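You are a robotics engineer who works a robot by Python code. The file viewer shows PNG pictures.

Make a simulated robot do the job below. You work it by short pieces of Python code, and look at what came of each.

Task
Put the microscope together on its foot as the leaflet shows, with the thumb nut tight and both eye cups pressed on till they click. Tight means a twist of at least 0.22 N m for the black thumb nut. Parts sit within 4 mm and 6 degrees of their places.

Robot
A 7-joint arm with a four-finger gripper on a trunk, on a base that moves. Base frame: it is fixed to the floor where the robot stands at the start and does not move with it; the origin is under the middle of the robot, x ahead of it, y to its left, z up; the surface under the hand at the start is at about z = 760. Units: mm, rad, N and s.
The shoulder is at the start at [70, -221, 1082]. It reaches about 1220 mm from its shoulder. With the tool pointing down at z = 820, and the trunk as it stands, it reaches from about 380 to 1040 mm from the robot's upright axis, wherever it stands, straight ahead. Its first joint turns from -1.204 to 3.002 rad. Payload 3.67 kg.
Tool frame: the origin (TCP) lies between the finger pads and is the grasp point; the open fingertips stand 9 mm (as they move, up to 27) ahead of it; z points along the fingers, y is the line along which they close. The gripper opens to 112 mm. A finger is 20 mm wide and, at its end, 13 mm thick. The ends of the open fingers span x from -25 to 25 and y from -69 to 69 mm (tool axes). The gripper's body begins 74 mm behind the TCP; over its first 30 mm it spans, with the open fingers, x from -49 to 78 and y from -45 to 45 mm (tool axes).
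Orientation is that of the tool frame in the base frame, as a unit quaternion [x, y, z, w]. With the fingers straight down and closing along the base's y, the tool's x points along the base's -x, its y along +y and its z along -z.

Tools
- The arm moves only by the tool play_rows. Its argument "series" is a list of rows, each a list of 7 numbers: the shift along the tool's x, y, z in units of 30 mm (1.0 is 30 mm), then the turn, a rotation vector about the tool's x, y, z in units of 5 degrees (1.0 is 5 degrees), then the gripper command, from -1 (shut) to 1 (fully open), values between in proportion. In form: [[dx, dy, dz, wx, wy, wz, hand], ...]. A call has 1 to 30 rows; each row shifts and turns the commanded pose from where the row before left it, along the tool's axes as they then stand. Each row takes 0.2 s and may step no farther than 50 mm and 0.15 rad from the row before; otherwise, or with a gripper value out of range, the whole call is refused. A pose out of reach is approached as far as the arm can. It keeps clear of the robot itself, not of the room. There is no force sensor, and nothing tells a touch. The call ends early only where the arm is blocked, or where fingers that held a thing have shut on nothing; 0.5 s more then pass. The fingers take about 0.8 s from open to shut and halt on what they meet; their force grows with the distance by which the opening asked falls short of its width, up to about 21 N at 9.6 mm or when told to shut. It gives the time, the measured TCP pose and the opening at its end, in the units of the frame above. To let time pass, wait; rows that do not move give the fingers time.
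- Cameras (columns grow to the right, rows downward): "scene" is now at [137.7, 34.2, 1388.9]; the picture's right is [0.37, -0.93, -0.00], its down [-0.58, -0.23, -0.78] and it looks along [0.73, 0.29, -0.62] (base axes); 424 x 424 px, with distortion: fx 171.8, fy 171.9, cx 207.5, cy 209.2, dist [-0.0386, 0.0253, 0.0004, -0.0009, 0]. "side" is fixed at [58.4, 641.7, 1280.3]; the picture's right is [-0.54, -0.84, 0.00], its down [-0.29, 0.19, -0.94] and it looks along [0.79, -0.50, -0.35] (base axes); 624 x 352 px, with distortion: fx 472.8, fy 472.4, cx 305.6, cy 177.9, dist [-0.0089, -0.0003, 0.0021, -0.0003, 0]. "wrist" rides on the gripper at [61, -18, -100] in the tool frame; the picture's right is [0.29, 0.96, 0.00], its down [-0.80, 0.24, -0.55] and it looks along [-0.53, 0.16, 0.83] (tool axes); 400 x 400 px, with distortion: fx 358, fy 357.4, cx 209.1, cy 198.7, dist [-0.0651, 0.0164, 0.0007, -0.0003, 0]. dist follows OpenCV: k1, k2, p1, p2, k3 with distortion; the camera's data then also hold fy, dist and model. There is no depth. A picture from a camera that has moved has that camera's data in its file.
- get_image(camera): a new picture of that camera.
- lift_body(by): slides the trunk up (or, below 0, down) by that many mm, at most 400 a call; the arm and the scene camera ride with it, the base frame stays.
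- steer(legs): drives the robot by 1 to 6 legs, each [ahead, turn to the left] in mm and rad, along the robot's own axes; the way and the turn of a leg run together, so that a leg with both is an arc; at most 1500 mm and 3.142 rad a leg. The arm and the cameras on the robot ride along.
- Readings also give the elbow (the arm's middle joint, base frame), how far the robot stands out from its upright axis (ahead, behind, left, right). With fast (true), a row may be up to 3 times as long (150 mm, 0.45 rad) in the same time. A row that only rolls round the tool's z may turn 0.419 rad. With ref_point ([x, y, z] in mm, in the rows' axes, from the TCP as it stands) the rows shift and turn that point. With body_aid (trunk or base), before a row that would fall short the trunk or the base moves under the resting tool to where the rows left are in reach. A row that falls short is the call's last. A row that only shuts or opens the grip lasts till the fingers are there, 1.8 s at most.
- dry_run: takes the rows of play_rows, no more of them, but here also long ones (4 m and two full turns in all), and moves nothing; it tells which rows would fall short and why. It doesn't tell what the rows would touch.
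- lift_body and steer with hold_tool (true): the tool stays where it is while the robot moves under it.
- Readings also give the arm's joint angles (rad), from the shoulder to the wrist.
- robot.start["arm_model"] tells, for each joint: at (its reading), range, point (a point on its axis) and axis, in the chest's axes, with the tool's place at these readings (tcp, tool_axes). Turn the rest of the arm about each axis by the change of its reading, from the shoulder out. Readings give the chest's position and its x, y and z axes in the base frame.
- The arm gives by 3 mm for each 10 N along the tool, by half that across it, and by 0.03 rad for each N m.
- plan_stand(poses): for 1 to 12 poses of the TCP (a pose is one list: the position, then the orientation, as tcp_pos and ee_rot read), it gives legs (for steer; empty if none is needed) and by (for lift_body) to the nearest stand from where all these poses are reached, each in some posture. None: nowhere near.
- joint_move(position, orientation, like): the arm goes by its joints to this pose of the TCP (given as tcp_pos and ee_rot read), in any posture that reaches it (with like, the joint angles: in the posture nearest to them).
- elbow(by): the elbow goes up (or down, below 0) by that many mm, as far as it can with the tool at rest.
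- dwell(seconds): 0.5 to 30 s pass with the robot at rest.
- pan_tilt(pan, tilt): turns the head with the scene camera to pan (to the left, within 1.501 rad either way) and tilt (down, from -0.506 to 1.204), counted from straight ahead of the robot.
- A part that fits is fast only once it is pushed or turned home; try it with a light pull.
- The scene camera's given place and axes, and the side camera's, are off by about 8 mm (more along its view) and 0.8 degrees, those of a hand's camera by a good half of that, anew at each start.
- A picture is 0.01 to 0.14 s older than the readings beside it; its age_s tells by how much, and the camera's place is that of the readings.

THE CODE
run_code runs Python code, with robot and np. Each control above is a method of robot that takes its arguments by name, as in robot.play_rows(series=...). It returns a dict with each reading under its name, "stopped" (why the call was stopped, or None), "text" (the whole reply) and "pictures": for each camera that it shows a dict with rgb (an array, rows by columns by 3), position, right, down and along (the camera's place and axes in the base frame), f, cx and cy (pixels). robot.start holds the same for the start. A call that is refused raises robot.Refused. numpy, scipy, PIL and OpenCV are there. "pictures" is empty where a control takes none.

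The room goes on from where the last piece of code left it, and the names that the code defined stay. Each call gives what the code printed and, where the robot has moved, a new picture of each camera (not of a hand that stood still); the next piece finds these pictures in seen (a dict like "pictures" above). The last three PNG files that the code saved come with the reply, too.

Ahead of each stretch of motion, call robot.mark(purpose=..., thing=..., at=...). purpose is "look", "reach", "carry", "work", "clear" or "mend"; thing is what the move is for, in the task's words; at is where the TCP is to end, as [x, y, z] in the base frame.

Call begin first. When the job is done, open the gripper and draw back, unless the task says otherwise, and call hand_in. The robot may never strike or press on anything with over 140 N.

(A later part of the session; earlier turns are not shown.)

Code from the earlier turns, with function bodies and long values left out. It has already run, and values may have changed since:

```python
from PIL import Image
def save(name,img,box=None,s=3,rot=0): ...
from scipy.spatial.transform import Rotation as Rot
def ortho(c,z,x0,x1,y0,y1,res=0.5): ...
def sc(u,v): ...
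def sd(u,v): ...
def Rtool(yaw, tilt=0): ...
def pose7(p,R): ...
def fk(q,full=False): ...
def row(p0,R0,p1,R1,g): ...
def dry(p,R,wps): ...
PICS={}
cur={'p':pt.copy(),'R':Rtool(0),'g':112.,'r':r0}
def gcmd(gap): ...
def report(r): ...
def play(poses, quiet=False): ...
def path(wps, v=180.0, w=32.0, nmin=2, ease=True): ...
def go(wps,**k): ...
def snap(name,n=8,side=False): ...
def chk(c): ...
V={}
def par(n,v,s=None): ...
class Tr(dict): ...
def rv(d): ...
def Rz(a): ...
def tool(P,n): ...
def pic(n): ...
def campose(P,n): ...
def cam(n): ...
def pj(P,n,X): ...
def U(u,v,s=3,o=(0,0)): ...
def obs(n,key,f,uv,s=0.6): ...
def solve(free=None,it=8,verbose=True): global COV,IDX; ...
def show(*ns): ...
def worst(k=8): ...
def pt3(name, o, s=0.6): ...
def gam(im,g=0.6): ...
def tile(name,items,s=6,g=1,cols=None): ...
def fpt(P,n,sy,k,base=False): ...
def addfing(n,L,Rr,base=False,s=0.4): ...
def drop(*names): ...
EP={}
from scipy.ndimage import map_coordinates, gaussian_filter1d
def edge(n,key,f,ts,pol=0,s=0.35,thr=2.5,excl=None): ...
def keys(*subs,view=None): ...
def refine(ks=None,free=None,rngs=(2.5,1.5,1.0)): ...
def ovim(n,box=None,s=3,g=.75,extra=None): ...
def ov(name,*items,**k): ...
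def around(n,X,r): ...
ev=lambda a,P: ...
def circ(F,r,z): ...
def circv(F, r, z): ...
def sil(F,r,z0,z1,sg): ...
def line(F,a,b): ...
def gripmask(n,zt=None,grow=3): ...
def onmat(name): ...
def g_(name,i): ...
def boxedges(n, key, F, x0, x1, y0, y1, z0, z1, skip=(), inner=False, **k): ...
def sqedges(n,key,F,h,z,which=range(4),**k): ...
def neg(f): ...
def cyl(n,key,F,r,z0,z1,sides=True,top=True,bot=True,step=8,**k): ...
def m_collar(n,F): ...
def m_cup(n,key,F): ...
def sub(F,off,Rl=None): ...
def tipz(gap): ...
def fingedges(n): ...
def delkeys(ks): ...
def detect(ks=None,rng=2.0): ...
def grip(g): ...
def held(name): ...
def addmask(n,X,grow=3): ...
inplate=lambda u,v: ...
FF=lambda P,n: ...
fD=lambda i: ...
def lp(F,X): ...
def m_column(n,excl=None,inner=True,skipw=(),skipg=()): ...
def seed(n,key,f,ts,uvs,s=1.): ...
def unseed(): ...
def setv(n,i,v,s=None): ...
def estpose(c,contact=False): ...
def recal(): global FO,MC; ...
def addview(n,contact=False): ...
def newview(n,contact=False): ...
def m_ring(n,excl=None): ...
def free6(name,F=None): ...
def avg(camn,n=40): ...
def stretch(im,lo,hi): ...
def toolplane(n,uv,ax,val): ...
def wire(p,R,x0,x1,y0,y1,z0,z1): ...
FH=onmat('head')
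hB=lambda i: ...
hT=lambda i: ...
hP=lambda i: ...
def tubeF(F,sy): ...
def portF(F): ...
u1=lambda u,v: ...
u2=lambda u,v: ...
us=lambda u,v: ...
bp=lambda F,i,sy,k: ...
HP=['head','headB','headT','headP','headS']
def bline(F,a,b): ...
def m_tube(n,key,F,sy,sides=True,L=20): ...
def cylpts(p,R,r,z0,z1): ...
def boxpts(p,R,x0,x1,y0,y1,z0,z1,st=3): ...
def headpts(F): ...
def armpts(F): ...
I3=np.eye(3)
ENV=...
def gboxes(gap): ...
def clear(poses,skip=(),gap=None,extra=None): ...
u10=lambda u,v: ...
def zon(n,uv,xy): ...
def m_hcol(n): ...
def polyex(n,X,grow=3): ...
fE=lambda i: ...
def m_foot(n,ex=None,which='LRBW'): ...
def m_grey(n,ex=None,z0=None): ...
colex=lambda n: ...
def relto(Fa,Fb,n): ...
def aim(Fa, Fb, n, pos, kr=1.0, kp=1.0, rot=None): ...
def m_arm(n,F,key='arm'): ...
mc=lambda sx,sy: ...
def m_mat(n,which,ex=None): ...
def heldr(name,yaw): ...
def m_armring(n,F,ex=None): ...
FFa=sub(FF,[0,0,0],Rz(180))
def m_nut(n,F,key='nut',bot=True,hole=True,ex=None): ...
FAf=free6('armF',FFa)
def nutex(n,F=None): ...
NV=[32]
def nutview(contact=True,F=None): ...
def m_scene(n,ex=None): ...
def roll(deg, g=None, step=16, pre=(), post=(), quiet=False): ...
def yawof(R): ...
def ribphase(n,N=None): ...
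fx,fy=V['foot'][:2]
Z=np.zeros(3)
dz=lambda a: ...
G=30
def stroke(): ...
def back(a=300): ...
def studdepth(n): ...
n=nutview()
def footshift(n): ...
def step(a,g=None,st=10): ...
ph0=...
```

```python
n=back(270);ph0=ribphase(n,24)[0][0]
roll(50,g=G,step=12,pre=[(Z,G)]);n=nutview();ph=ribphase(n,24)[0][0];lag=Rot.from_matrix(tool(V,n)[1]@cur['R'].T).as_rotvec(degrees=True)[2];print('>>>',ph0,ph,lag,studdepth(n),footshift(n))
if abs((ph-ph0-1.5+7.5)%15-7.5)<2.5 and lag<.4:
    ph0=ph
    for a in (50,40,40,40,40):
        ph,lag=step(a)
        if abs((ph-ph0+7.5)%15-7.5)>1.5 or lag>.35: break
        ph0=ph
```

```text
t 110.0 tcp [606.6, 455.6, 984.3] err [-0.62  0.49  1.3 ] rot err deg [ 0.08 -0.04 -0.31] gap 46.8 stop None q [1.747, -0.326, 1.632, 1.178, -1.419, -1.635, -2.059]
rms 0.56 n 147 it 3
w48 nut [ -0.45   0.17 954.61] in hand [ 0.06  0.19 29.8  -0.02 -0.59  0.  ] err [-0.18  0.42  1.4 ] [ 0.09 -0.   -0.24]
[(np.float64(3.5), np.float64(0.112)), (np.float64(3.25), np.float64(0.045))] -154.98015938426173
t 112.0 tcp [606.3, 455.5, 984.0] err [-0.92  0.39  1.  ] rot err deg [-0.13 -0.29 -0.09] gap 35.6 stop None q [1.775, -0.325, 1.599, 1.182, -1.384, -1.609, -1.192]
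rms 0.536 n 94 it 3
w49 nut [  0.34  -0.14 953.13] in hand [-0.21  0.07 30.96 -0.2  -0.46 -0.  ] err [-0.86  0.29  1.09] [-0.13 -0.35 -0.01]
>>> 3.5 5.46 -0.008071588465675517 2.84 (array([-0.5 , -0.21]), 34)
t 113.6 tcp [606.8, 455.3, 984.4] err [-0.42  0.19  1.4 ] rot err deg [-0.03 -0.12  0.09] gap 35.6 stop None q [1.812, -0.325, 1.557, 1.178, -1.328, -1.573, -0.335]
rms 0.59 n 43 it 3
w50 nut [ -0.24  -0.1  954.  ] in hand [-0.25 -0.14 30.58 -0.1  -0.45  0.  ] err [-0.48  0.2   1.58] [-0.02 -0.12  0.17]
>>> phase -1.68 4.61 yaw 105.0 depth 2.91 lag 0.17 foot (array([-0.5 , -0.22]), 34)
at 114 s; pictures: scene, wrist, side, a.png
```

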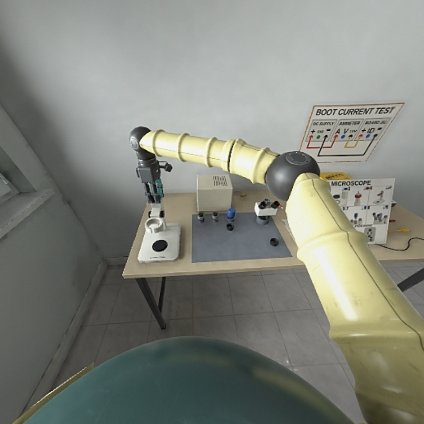

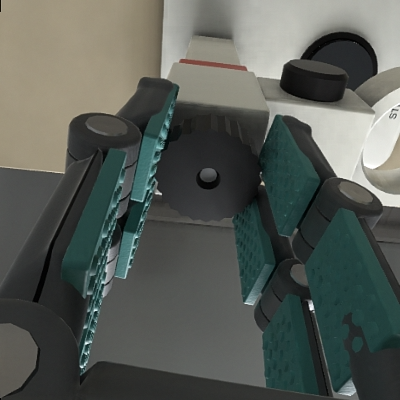

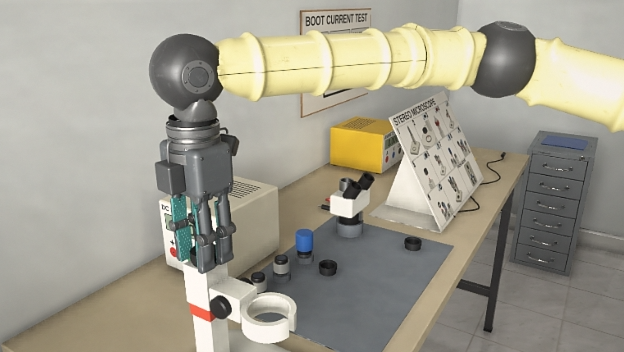

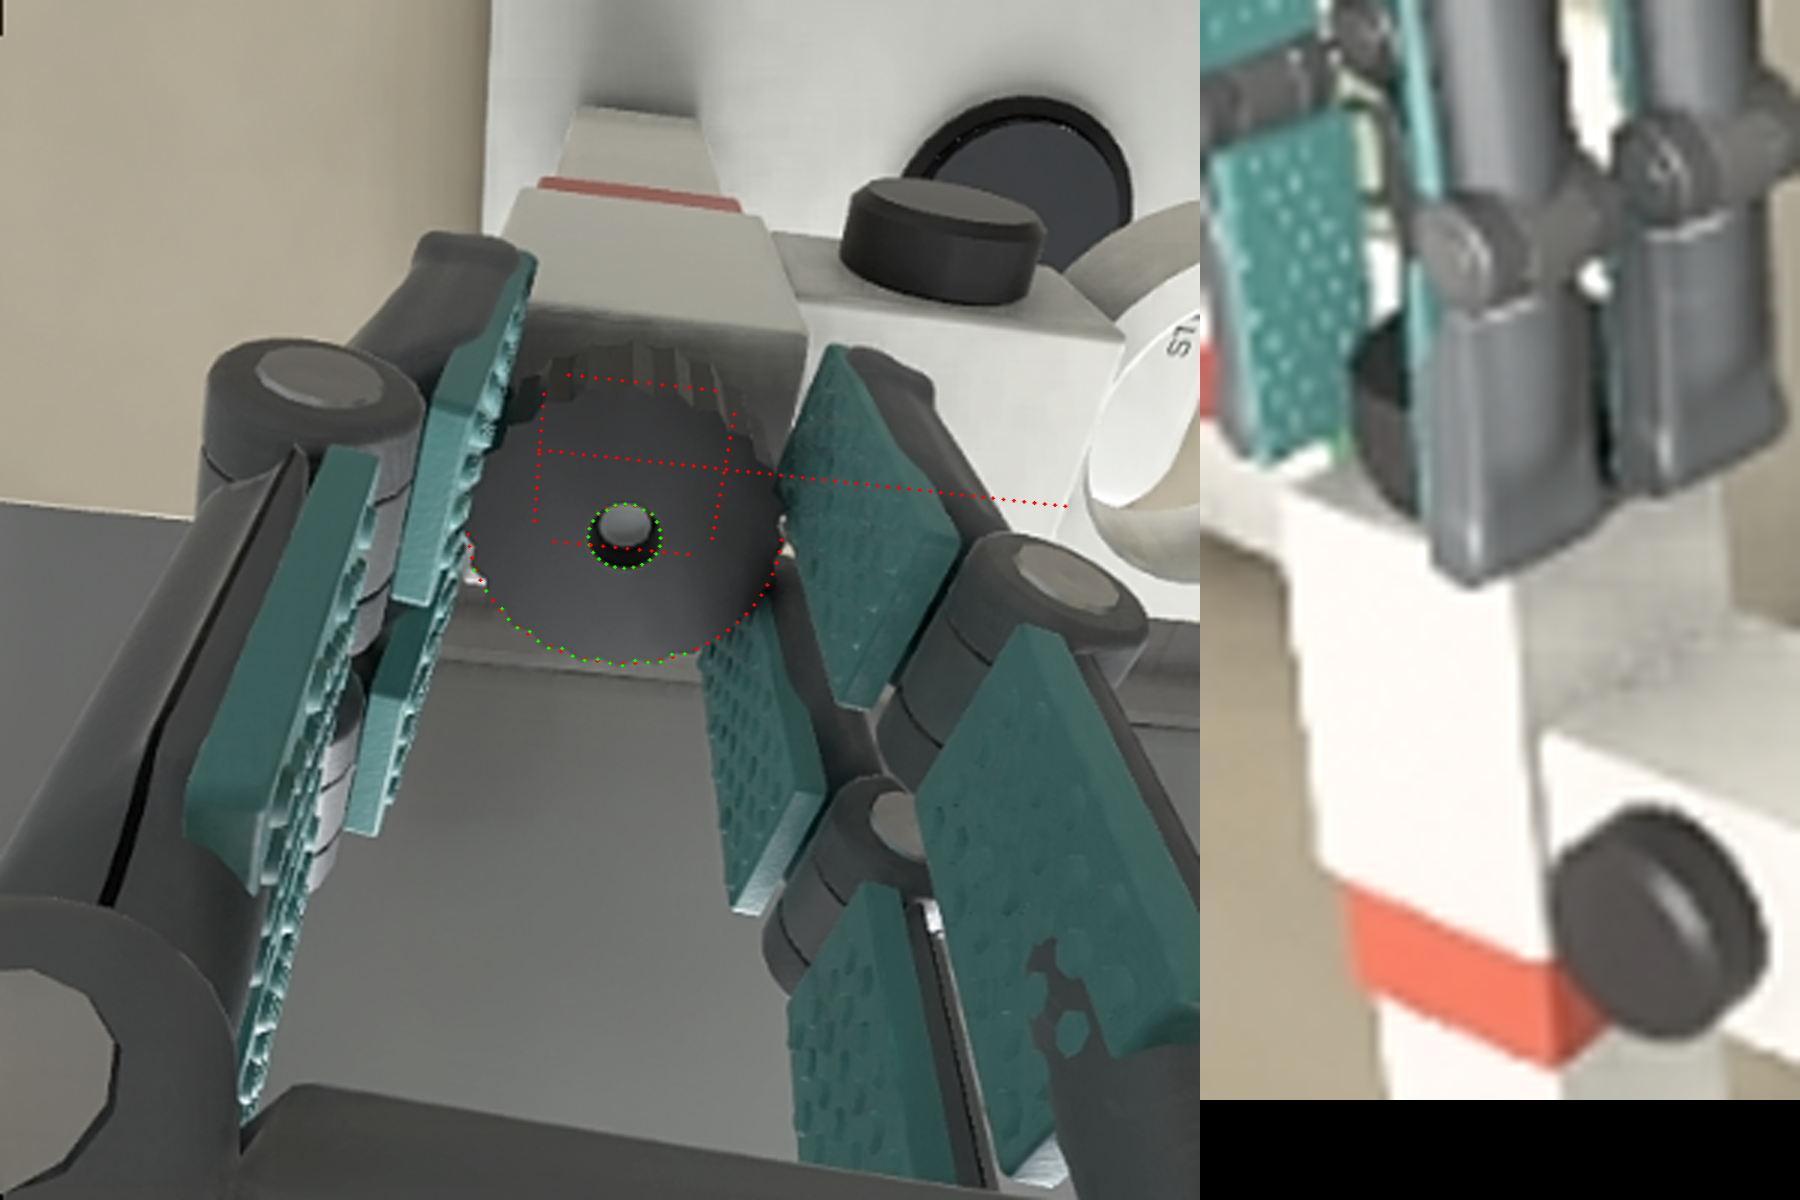

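```python
print(ribphase('w49',24),ribphase('w50',24))
ph,lag=step(20)
def ribs(ns,name='b.png'):
    rows=[]
    for n in ns:
        F=held('hn'+n);a=np.arange(-70,250,.25);rs=np.arange(15.5,21,.06);im=PICS[n]['rgb'].astype(np.float32).mean(2)
        I=np.array([map_coordinates(im,pj(V,n,circ(F,rr,V['nutD'][1])(V,n,a))[:,::-1].T,order=3) for rr in rs]);I=np.log(I+5);I=(I-np.median(I[:15]))*130+90
        I=np.clip(I,0,255).astype(np.uint8);I=np.dstack([I]*3);I[:12,::60]=[255,0,0];rows.append(I)
    Image.fromarray(np.vstack(rows)).save(name)
ribs(['w45','w47','w48','w49','w50','w51'])
```

```text
[(np.float64(5.46), np.float64(0.181)), (np.float64(7.46), np.float64(0.055))] [(np.float64(-1.68), np.float64(0.042)), (np.float64(4.61), np.float64(0.015))]
t 114.6 tcp [606.9, 455.4, 984.7] err [-0.32  0.29  1.7 ] rot err deg [-0.29  0.13 -0.13] gap 35.6 stop None q [1.829, -0.326, 1.534, 1.175, -1.299, -1.559, 0.014]
rms 0.773 n 45 it 3
w51 nut [ -0.43   1.21 954.06] in hand [ 0.07 -0.15 30.42 -0.08 -0.42  0.  ] err [ 0.28 -0.41  1.48] [-0.26  0.08 -0.12]
>>> phase 3.62 4.98 yaw 85.0 depth 2.84 lag -0.12 foot (array([-0.5 , -0.22]), 34)
at 115 s; pictures: scene, wrist, side, a.png, b.png
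```

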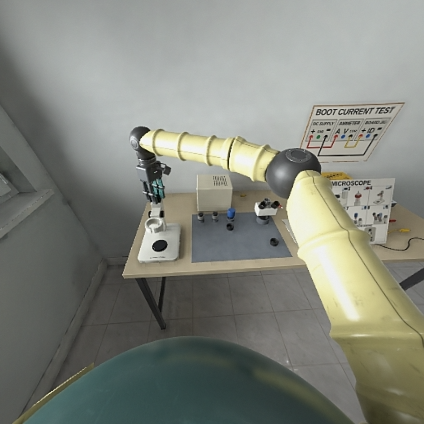

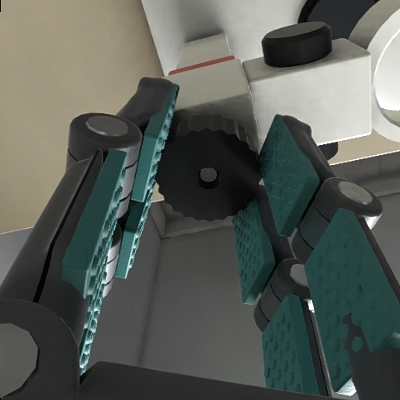

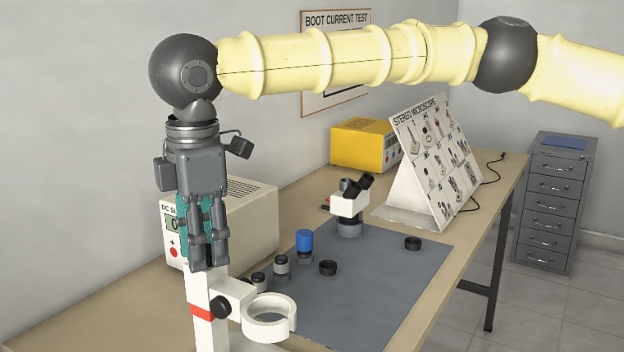

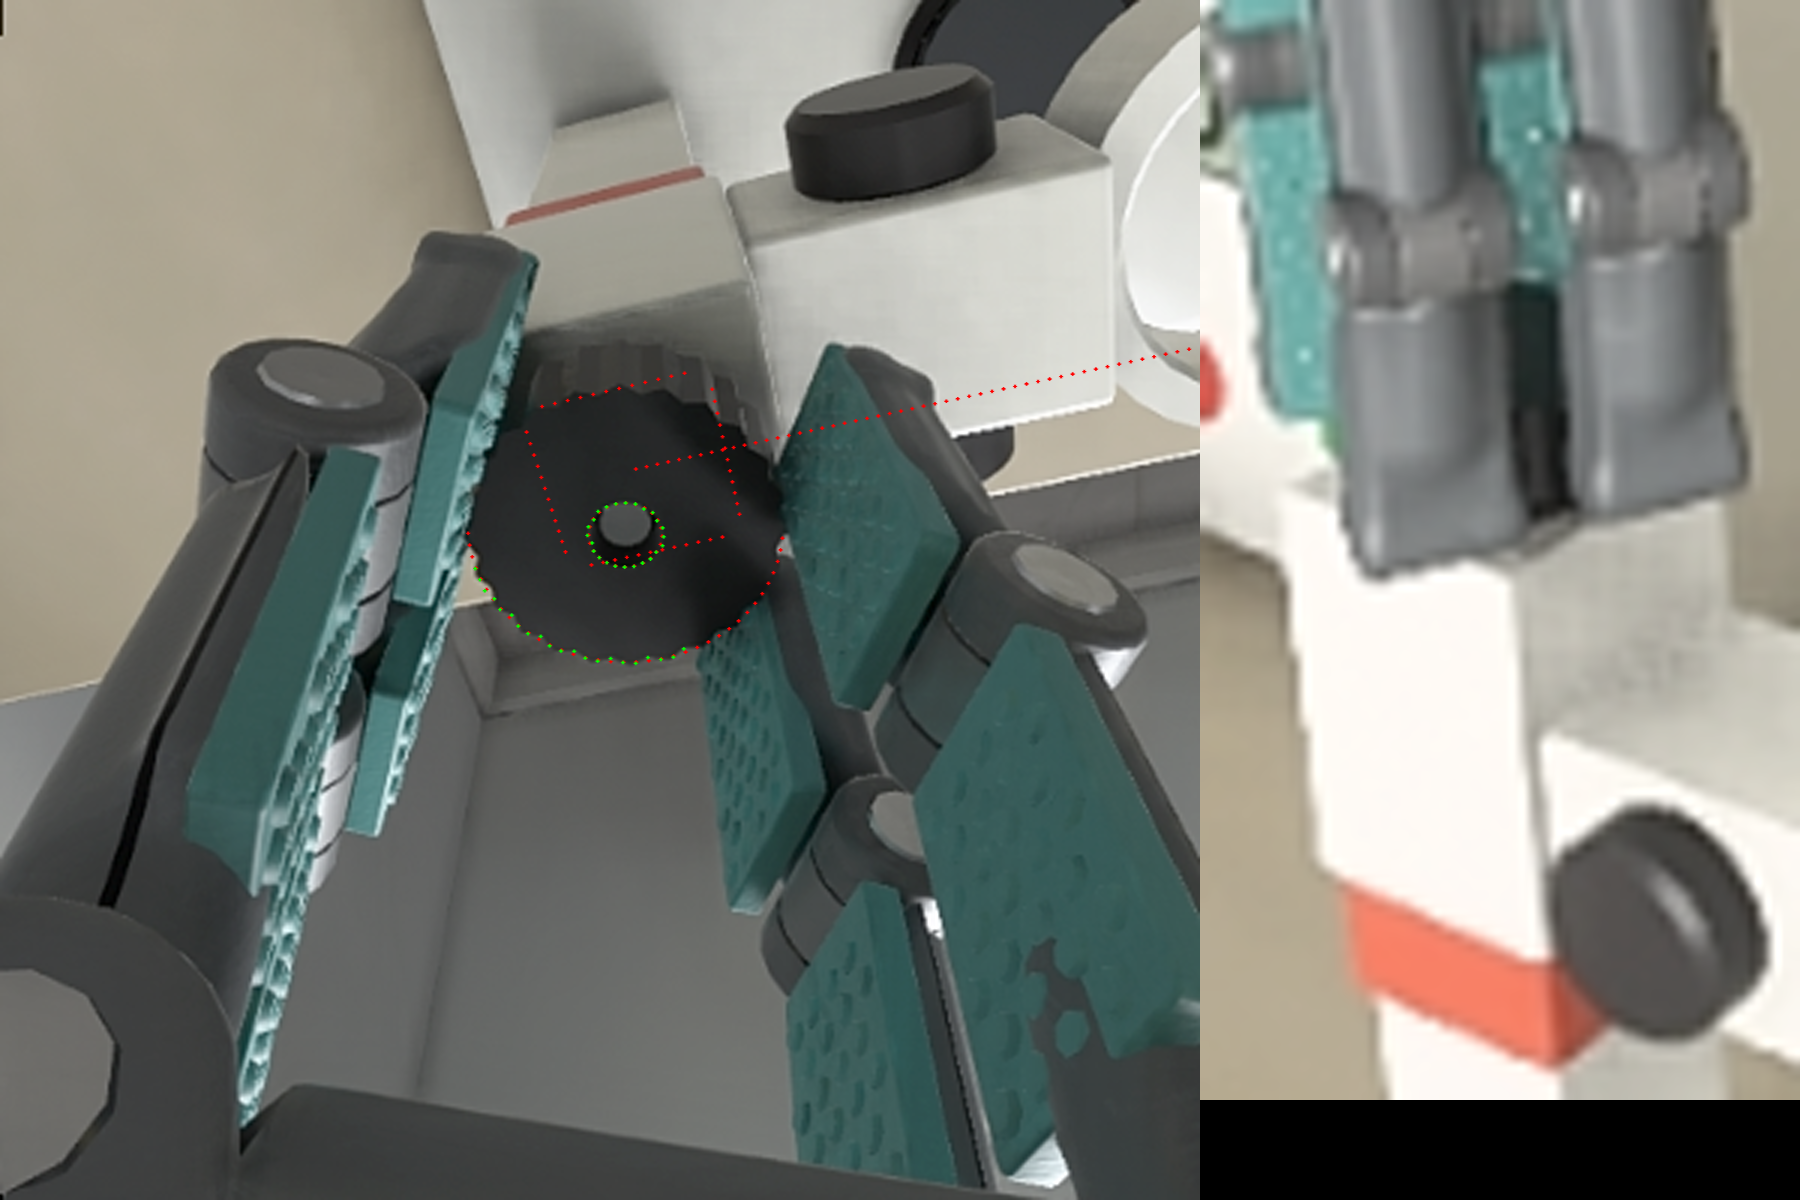

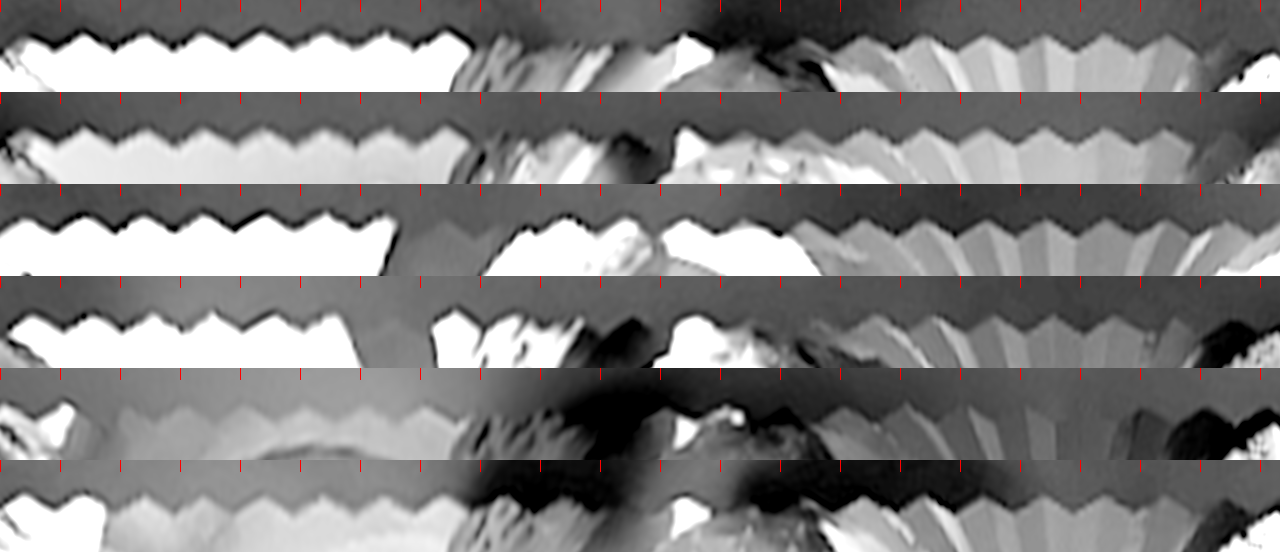

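```python
G=0
roll(10,g=G,step=4,pre=[(Z,G)]);n=nutview();lag=Rot.from_matrix(tool(V,n)[1]@cur['R'].T).as_rotvec(degrees=True)[2];print('>>>',ribphase(n,24),lag,studdepth(n),footshift(n))
ph,lag=step(10,g=1e-6,st=4)
ribs(['w51','w52','w53'])
```

```text
t 116.0 tcp [606.9, 455.3, 984.6] err [-0.32  0.19  1.6 ] rot err deg [-0.12  0.13  0.76] gap 35.2 stop None q [1.836, -0.326, 1.525, 1.176, -1.288, -1.55, 0.171]
rms 0.911 n 42 it 3
w52 nut [ -0.73   0.14 953.7 ] in hand [-0.24 -0.26 30.67 -0.05 -0.31  0.  ] err [-0.05  0.37  1.38] [-0.15  0.12  0.76]
>>> [(np.float64(-3.39), np.float64(0.091)), (np.float64(-3.03), np.float64(0.066))] 0.7628203442901872 2.9 (array([-0.5 , -0.22]), 34)
t 117.0 tcp [606.8, 455.3, 984.5] err [-0.42  0.19  1.5 ] rot err deg [-0.05  0.04  0.8 ] gap 35.9 stop None q [1.847, -0.326, 1.515, 1.178, -1.274, -1.539, 0.342]
rms 0.824 n 44 it 3
w53 nut [  0.06   0.1  954.16] in hand [-0.09 -0.27 30.27  0.03 -0.36  0.  ] err [-0.78  0.2   1.43] [-0.03  0.08  0.83]
>>> phase 2.35 3.91 yaw 65.0 depth 2.84 lag 0.83 foot (array([-0.5 , -0.24]), 34)
at 117 s; pictures: scene, wrist, side, a.png, b.png
```

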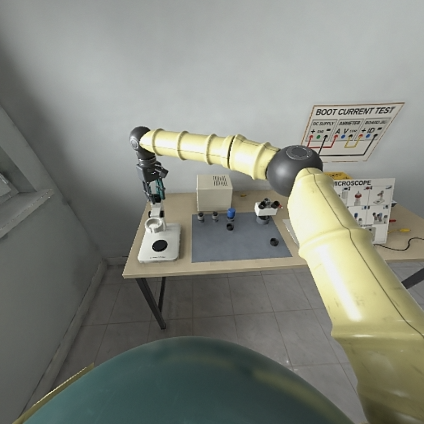

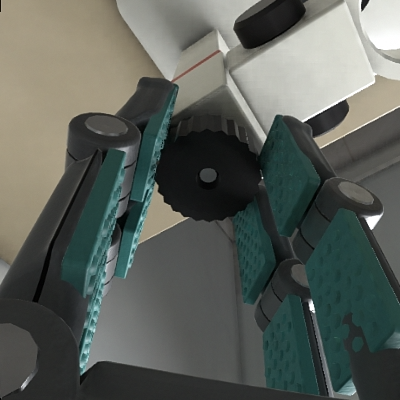

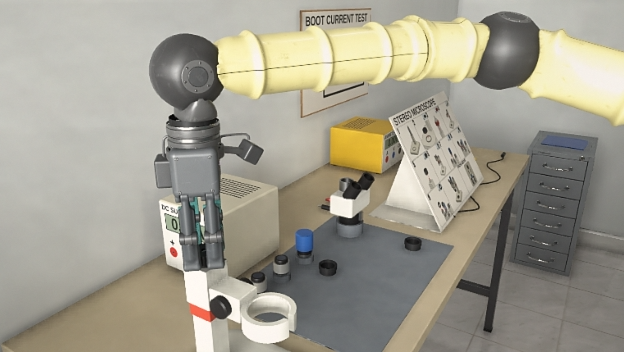

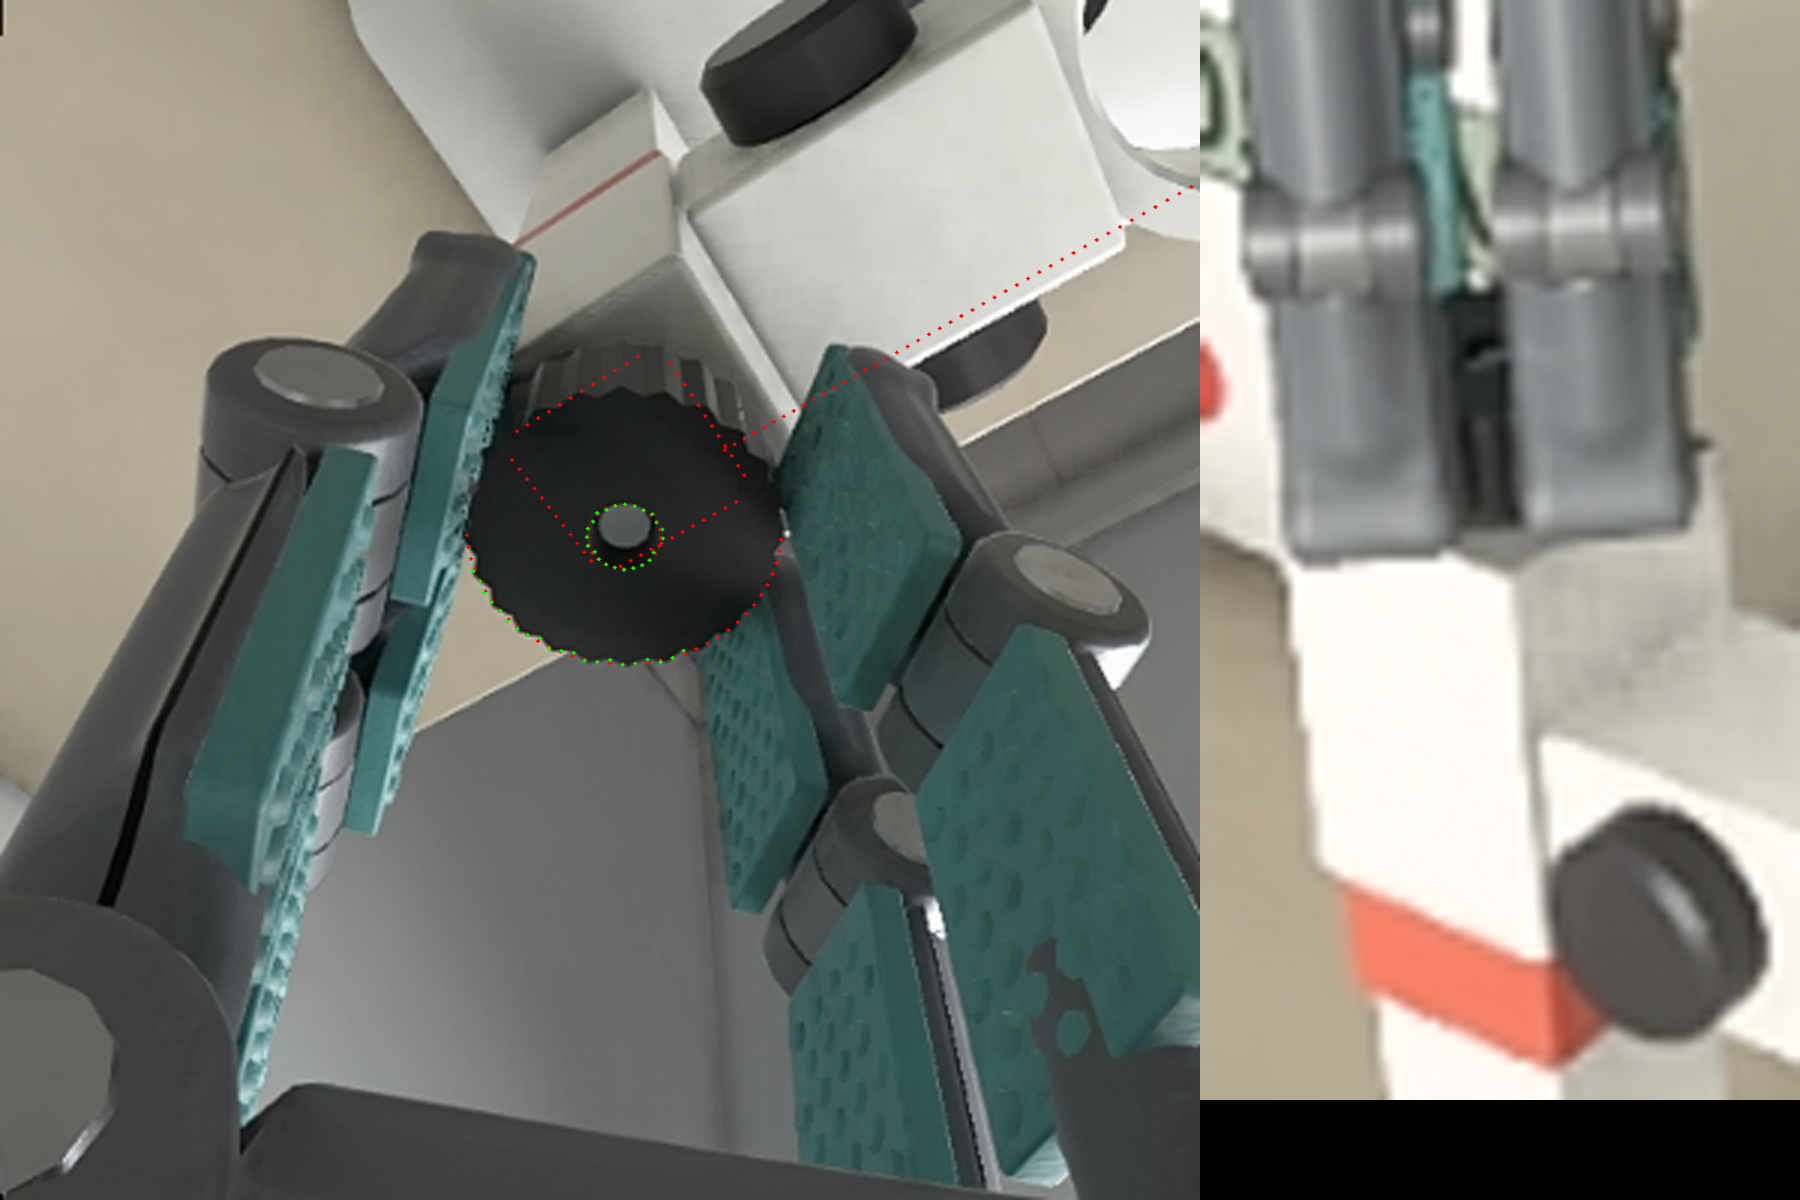

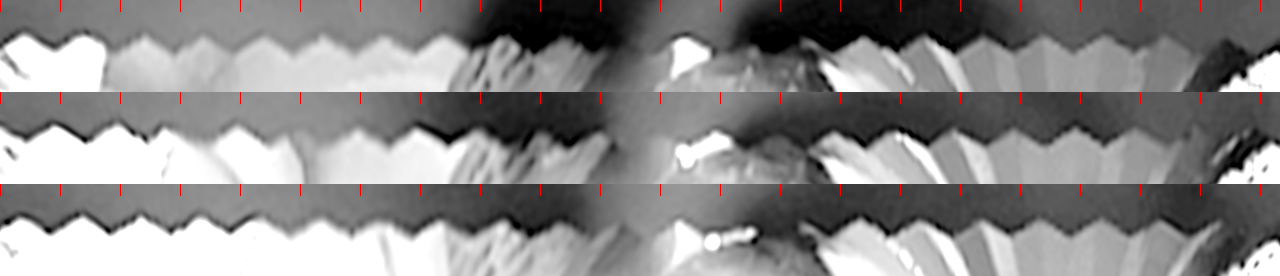

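```python
robot.mark(purpose='clear',thing='black thumb nut',at=[610,445,1030])
r=grip(52);n=nutview(False);print('lag after release',Rot.from_matrix(tool(V,n)[1]@cur['R'].T).as_rotvec(degrees=True)[2],ribphase(n,24),studdepth(n))
# keep the fit small: forget the nut views
for i in range(33,NV[0]+1):
    k='w%d'%i;delkeys(keys(view=k)+keys(view=k+':side'))
ENV['nut']=cylpts([fx,fy,953.5],I3,19,0,18)
hx,hy,ha=V['head'];Rh=Rtool(ha);ph=np.array([hx,hy,V['zm'][0]+101])+Rz(ha)@[1,0,0]
wp=[(cur['p']+[1,-3,35],Rtool(62),60),([700,270,1030],Rtool(42),95),(ph+[-25,40,130],Rtool(28),112),(ph+[-4,0,85],Rh,112)]
ps=path(wp);print(len(ps),clear(ps))
robot.mark(purpose='reach',thing='microscope head',at=[float(x) for x in ph])
r=play(ps)
newview('h0');save('a.png',gam(PICS['h0']['rgb'],.8));tile('b.png',[(PICS['h0']['side']['rgb'],(175,225,305,352))],9,1.)
```

```text
t 117.5 tcp [607.1, 455.3, 984.2] err [-0.12  0.19  1.2 ] rot err deg [ 0.04  0.1  -0.34] gap 52.3 stop None q [1.847, -0.326, 1.515, 1.176, -1.274, -1.539, 0.36]
rms 0.634 n 59 it 3
w54 nut [ -0.17   0.1  954.14] in hand [-0.01 -0.01 30.14  0.04 -0.39  0.  ] err [-0.28  0.25  1.27] [-0.02  0.11 -0.24]
lag after release -0.2358329238043723 [(np.float64(3.56), np.float64(0.124)), (np.float64(4.2), np.float64(0.049))] 2.83
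17 {'head': (38.3, 16, 6), 'arm': (20.0, 0, 11), 'nut': (7.8, 0, 11), 'column': (22.6, 0, 11)}
t 121.4 tcp [863.0, 6.2, 950.0] err [-3.2   1.25  2.16] rot err deg [ 0.11  0.02 -0.16] gap 112.0 stop None q [1.794, 0.353, 1.391, 1.337, -1.34, -1.522, 0.525]
at 121 s; pictures: scene, wrist, side, a.png, b.png
```

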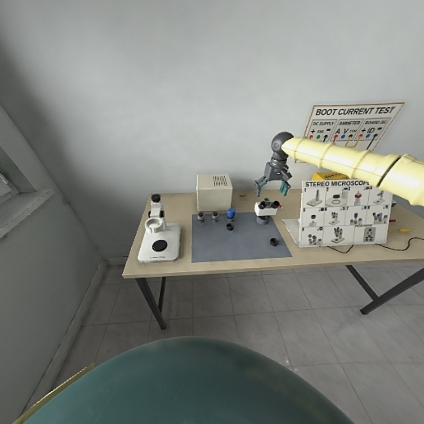

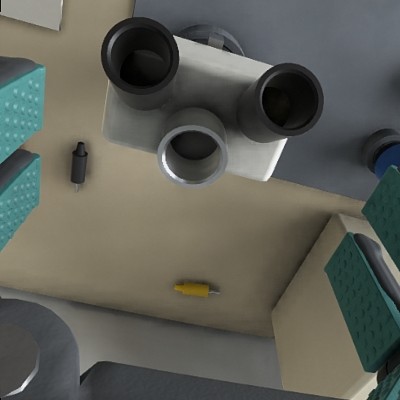

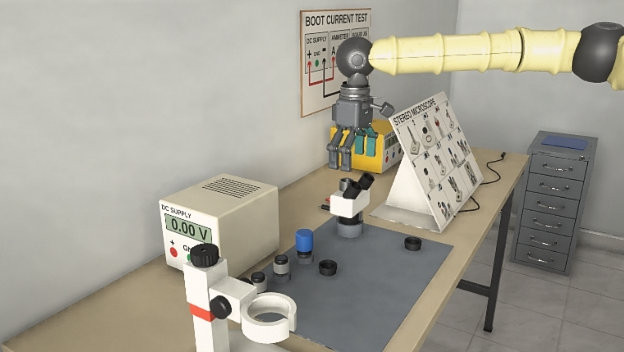

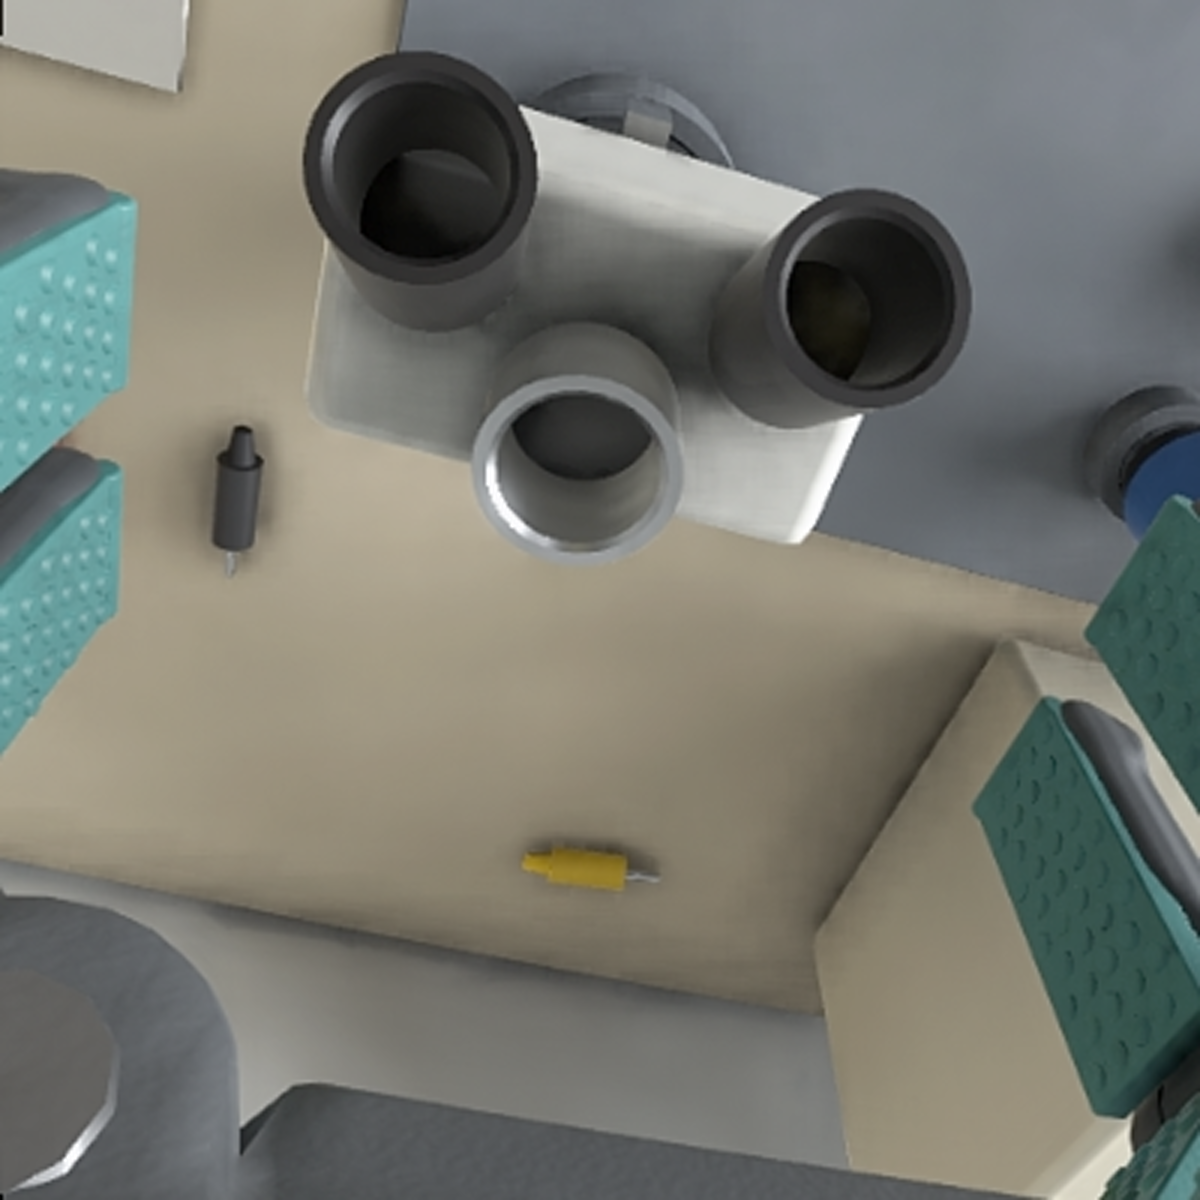

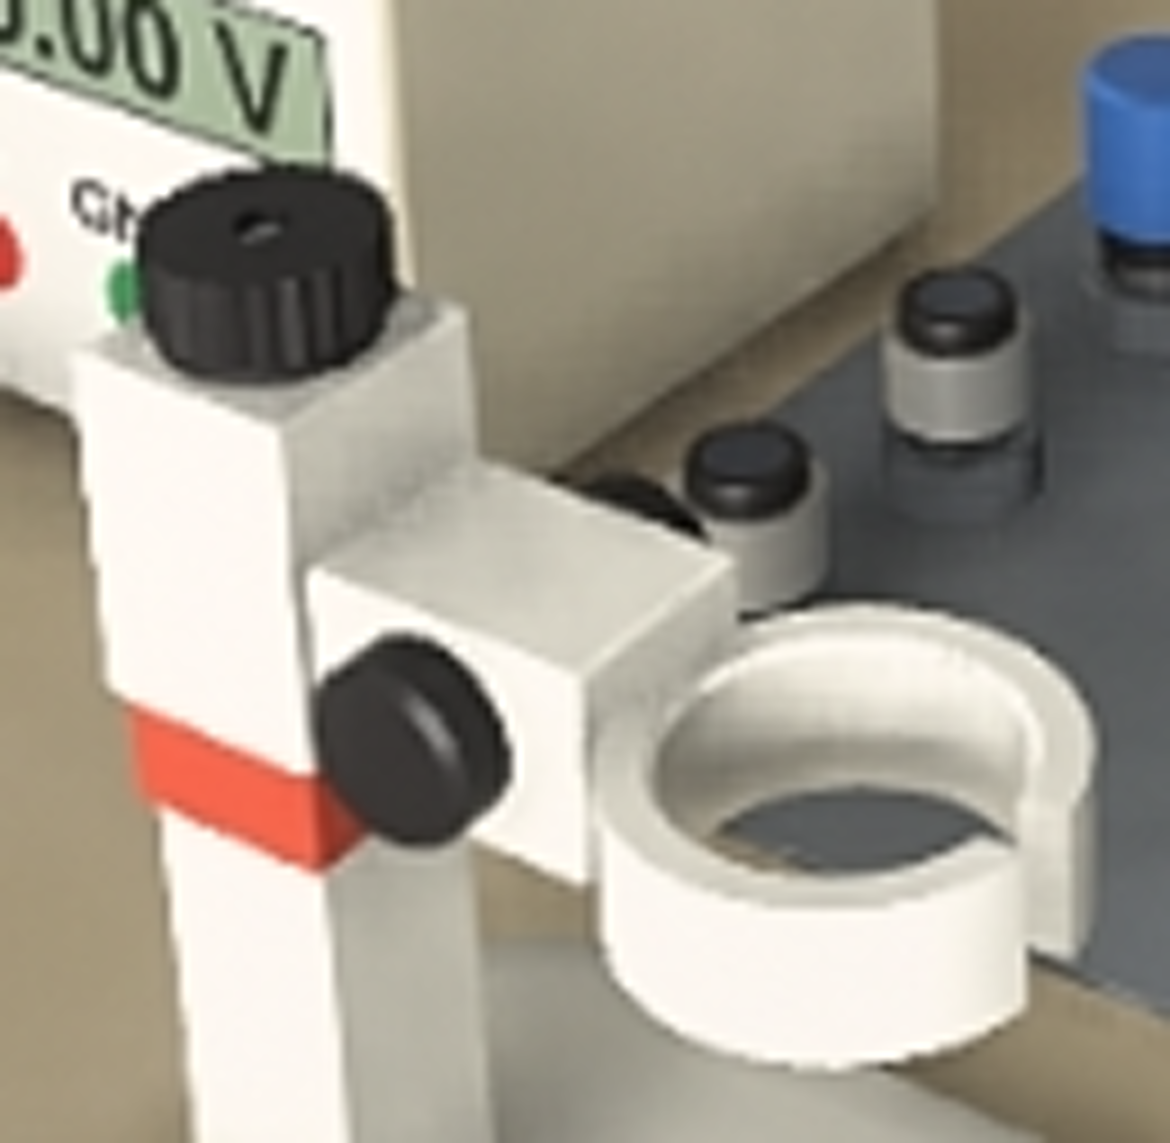

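```python
for i in range(33,NV[0]+1): drop('hnw%d'%i)
def m_head(n,F,key='hd',box=True):
    for sy in (-1,1):
        T=tubeF(F,sy);edge(n,key+'t%d'%sy,circv(T,hT(4),0),np.arange(84,280,6))
    edge(n,key+'p',circv(portF(F),hP(2),0),np.arange(80,281,6),thr=4);edge(n,key+'pi',circv(portF(F),hP(3),0),np.arange(-50,51,6))
    if box:
        edge(n,key+'bt',bline(F,(1,-1,4),(1,1,4)),np.r_[.08:.3:.02,.72:.93:.02],thr=4)
        for sy in (-1,1): edge(n,key+'st%d'%sy,bline(F,(0,sy,4),(1,sy,4)),np.r_[.55:.9:.04],thr=4)
delkeys(keys('hdbt',view='w2'))
m_head('h0',FH);m_mat('h0','B',lambda u,v:u<280);edge('h0','hds',circv(FH,g_('headS',0),0),np.arange(-30,41,6),thr=1.5);edge('h0','hdfb',bline(FH,(0,-1,3),(0,1,3)),np.r_[.3:.85:.04])
refine(keys(view='h0'),rngs=(4,2,1));show(*HP,'v_h0');worst();print(tool(V,'h0')[0]-cur['p'],cur['r']['elbow'])
ov('a.png',('h0',(90,5,340,200),6))
el=np.array(cur['r']['elbow'])-[0,0,45];wr=ph+[0,0,221];L=np.array([[884,-111,1025]])+np.linspace(0,330,30)[:,None]*[np.sin(np.radians(14)),-np.cos(np.radians(14)),0]
print('forearm axis to leaflet top',min(np.linalg.norm(L-(el+t*(wr-el)),axis=1).min() for t in np.linspace(0,1,40)))
```

```text
rms 0.47 n 5818 it 3
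head [869.49   4.61  25.18] +- [0.35 0.22 0.06]
headB [-28.2   24.62  49.11  60.57 105.3 ] +- [0.34 0.42 0.15 0.21 0.46]
headT [-29.67  32.04 134.15  30.15  15.33  12.  ] +- [0.36 0.05 0.21 0.58 0.04 2.  ]
headP [ 11.51 129.1   16.97  14.46] +- [0.39 0.26 0.07 0.1 ]
headS [32.72 26.   25.65] +- [0.3  4.   0.42]
v_h0 [-0.09  0.07 -0.19 -0.09  0.03  0.01] +- [0.18 0.17 0.22 0.05 0.05 0.05]
[(2.2, ('w3', ('f', 1, 0, True))), (2.1, ('w3', ('f', -1, 2, True))), (1.9, ('w1', ('f', 1, 2, False))), (1.8, ('w6', 'army1z1')), (1.7, ('w3', ('f', -1, 0, True))), (1.5, ('w6', 'army0z1')), (1.4, ('w0', ('f', 1, 2, False))), (1.4, ('w3', ('f', 1, 2, True)))]
[-2.84  0.7   1.61] [560.0, -367.6, 1186.9]
forearm axis to leaflet top 108.70292176445192
at 121 s; pictures: a.png
```

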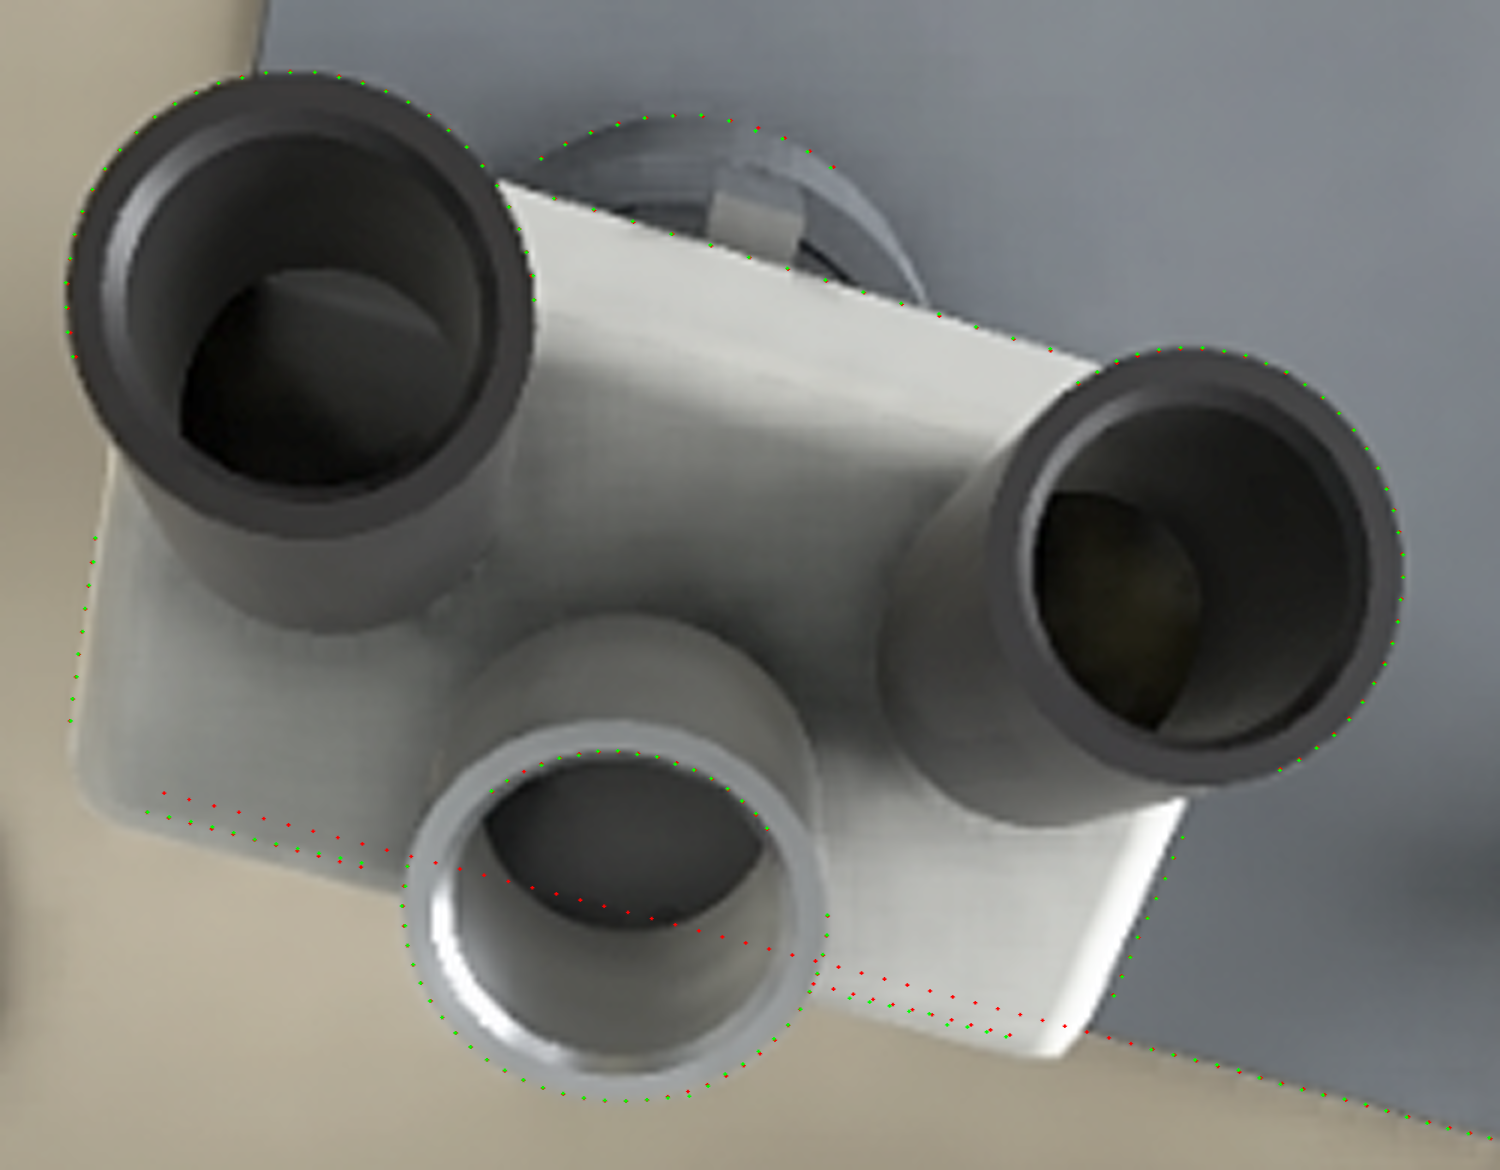

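```python
hx,hy,ha=V['head'];ph=np.array([hx,hy,V['zm'][0]+96.5]);e=tool(V,'h0')[0]-cur['p'];tg=ph-.6*e
r=go([(tg+[0,0,55],),(tg,)],v=75)
newview('h1');par('head2',V['head']);m_head('h1',onmat('head2'));delkeys(keys('hdst',view='h1'))
refine(keys(view='h1'),['head2','v_h1'],rngs=(5,2.5,1));show('head2');p,R=tool(V,'h1');rel=R.T@(onmat('head2')(V,'')[0]-p);print(p-cur['p'],rel)
ov('a.png',('h1',None,3),('h1:side',(315,135,395,245),8))
```

```text
t 123.3 tcp [869.1, 3.5, 858.9] err [-2.1  -0.69  1.49] rot err deg [ 0.11  0.02 -0.16] gap 112.0 stop None q [1.707, 0.349, 1.344, 1.337, -1.4, -1.428, 0.527]
rms 0.736 n 83 it 3
head2 [869.87   4.97  25.42] +- [0.38 0.37 0.09]
[-1.81 -0.21  0.09] [-1.2   0.48 95.62]
at 123 s; pictures: scene, wrist, side, a.png
```

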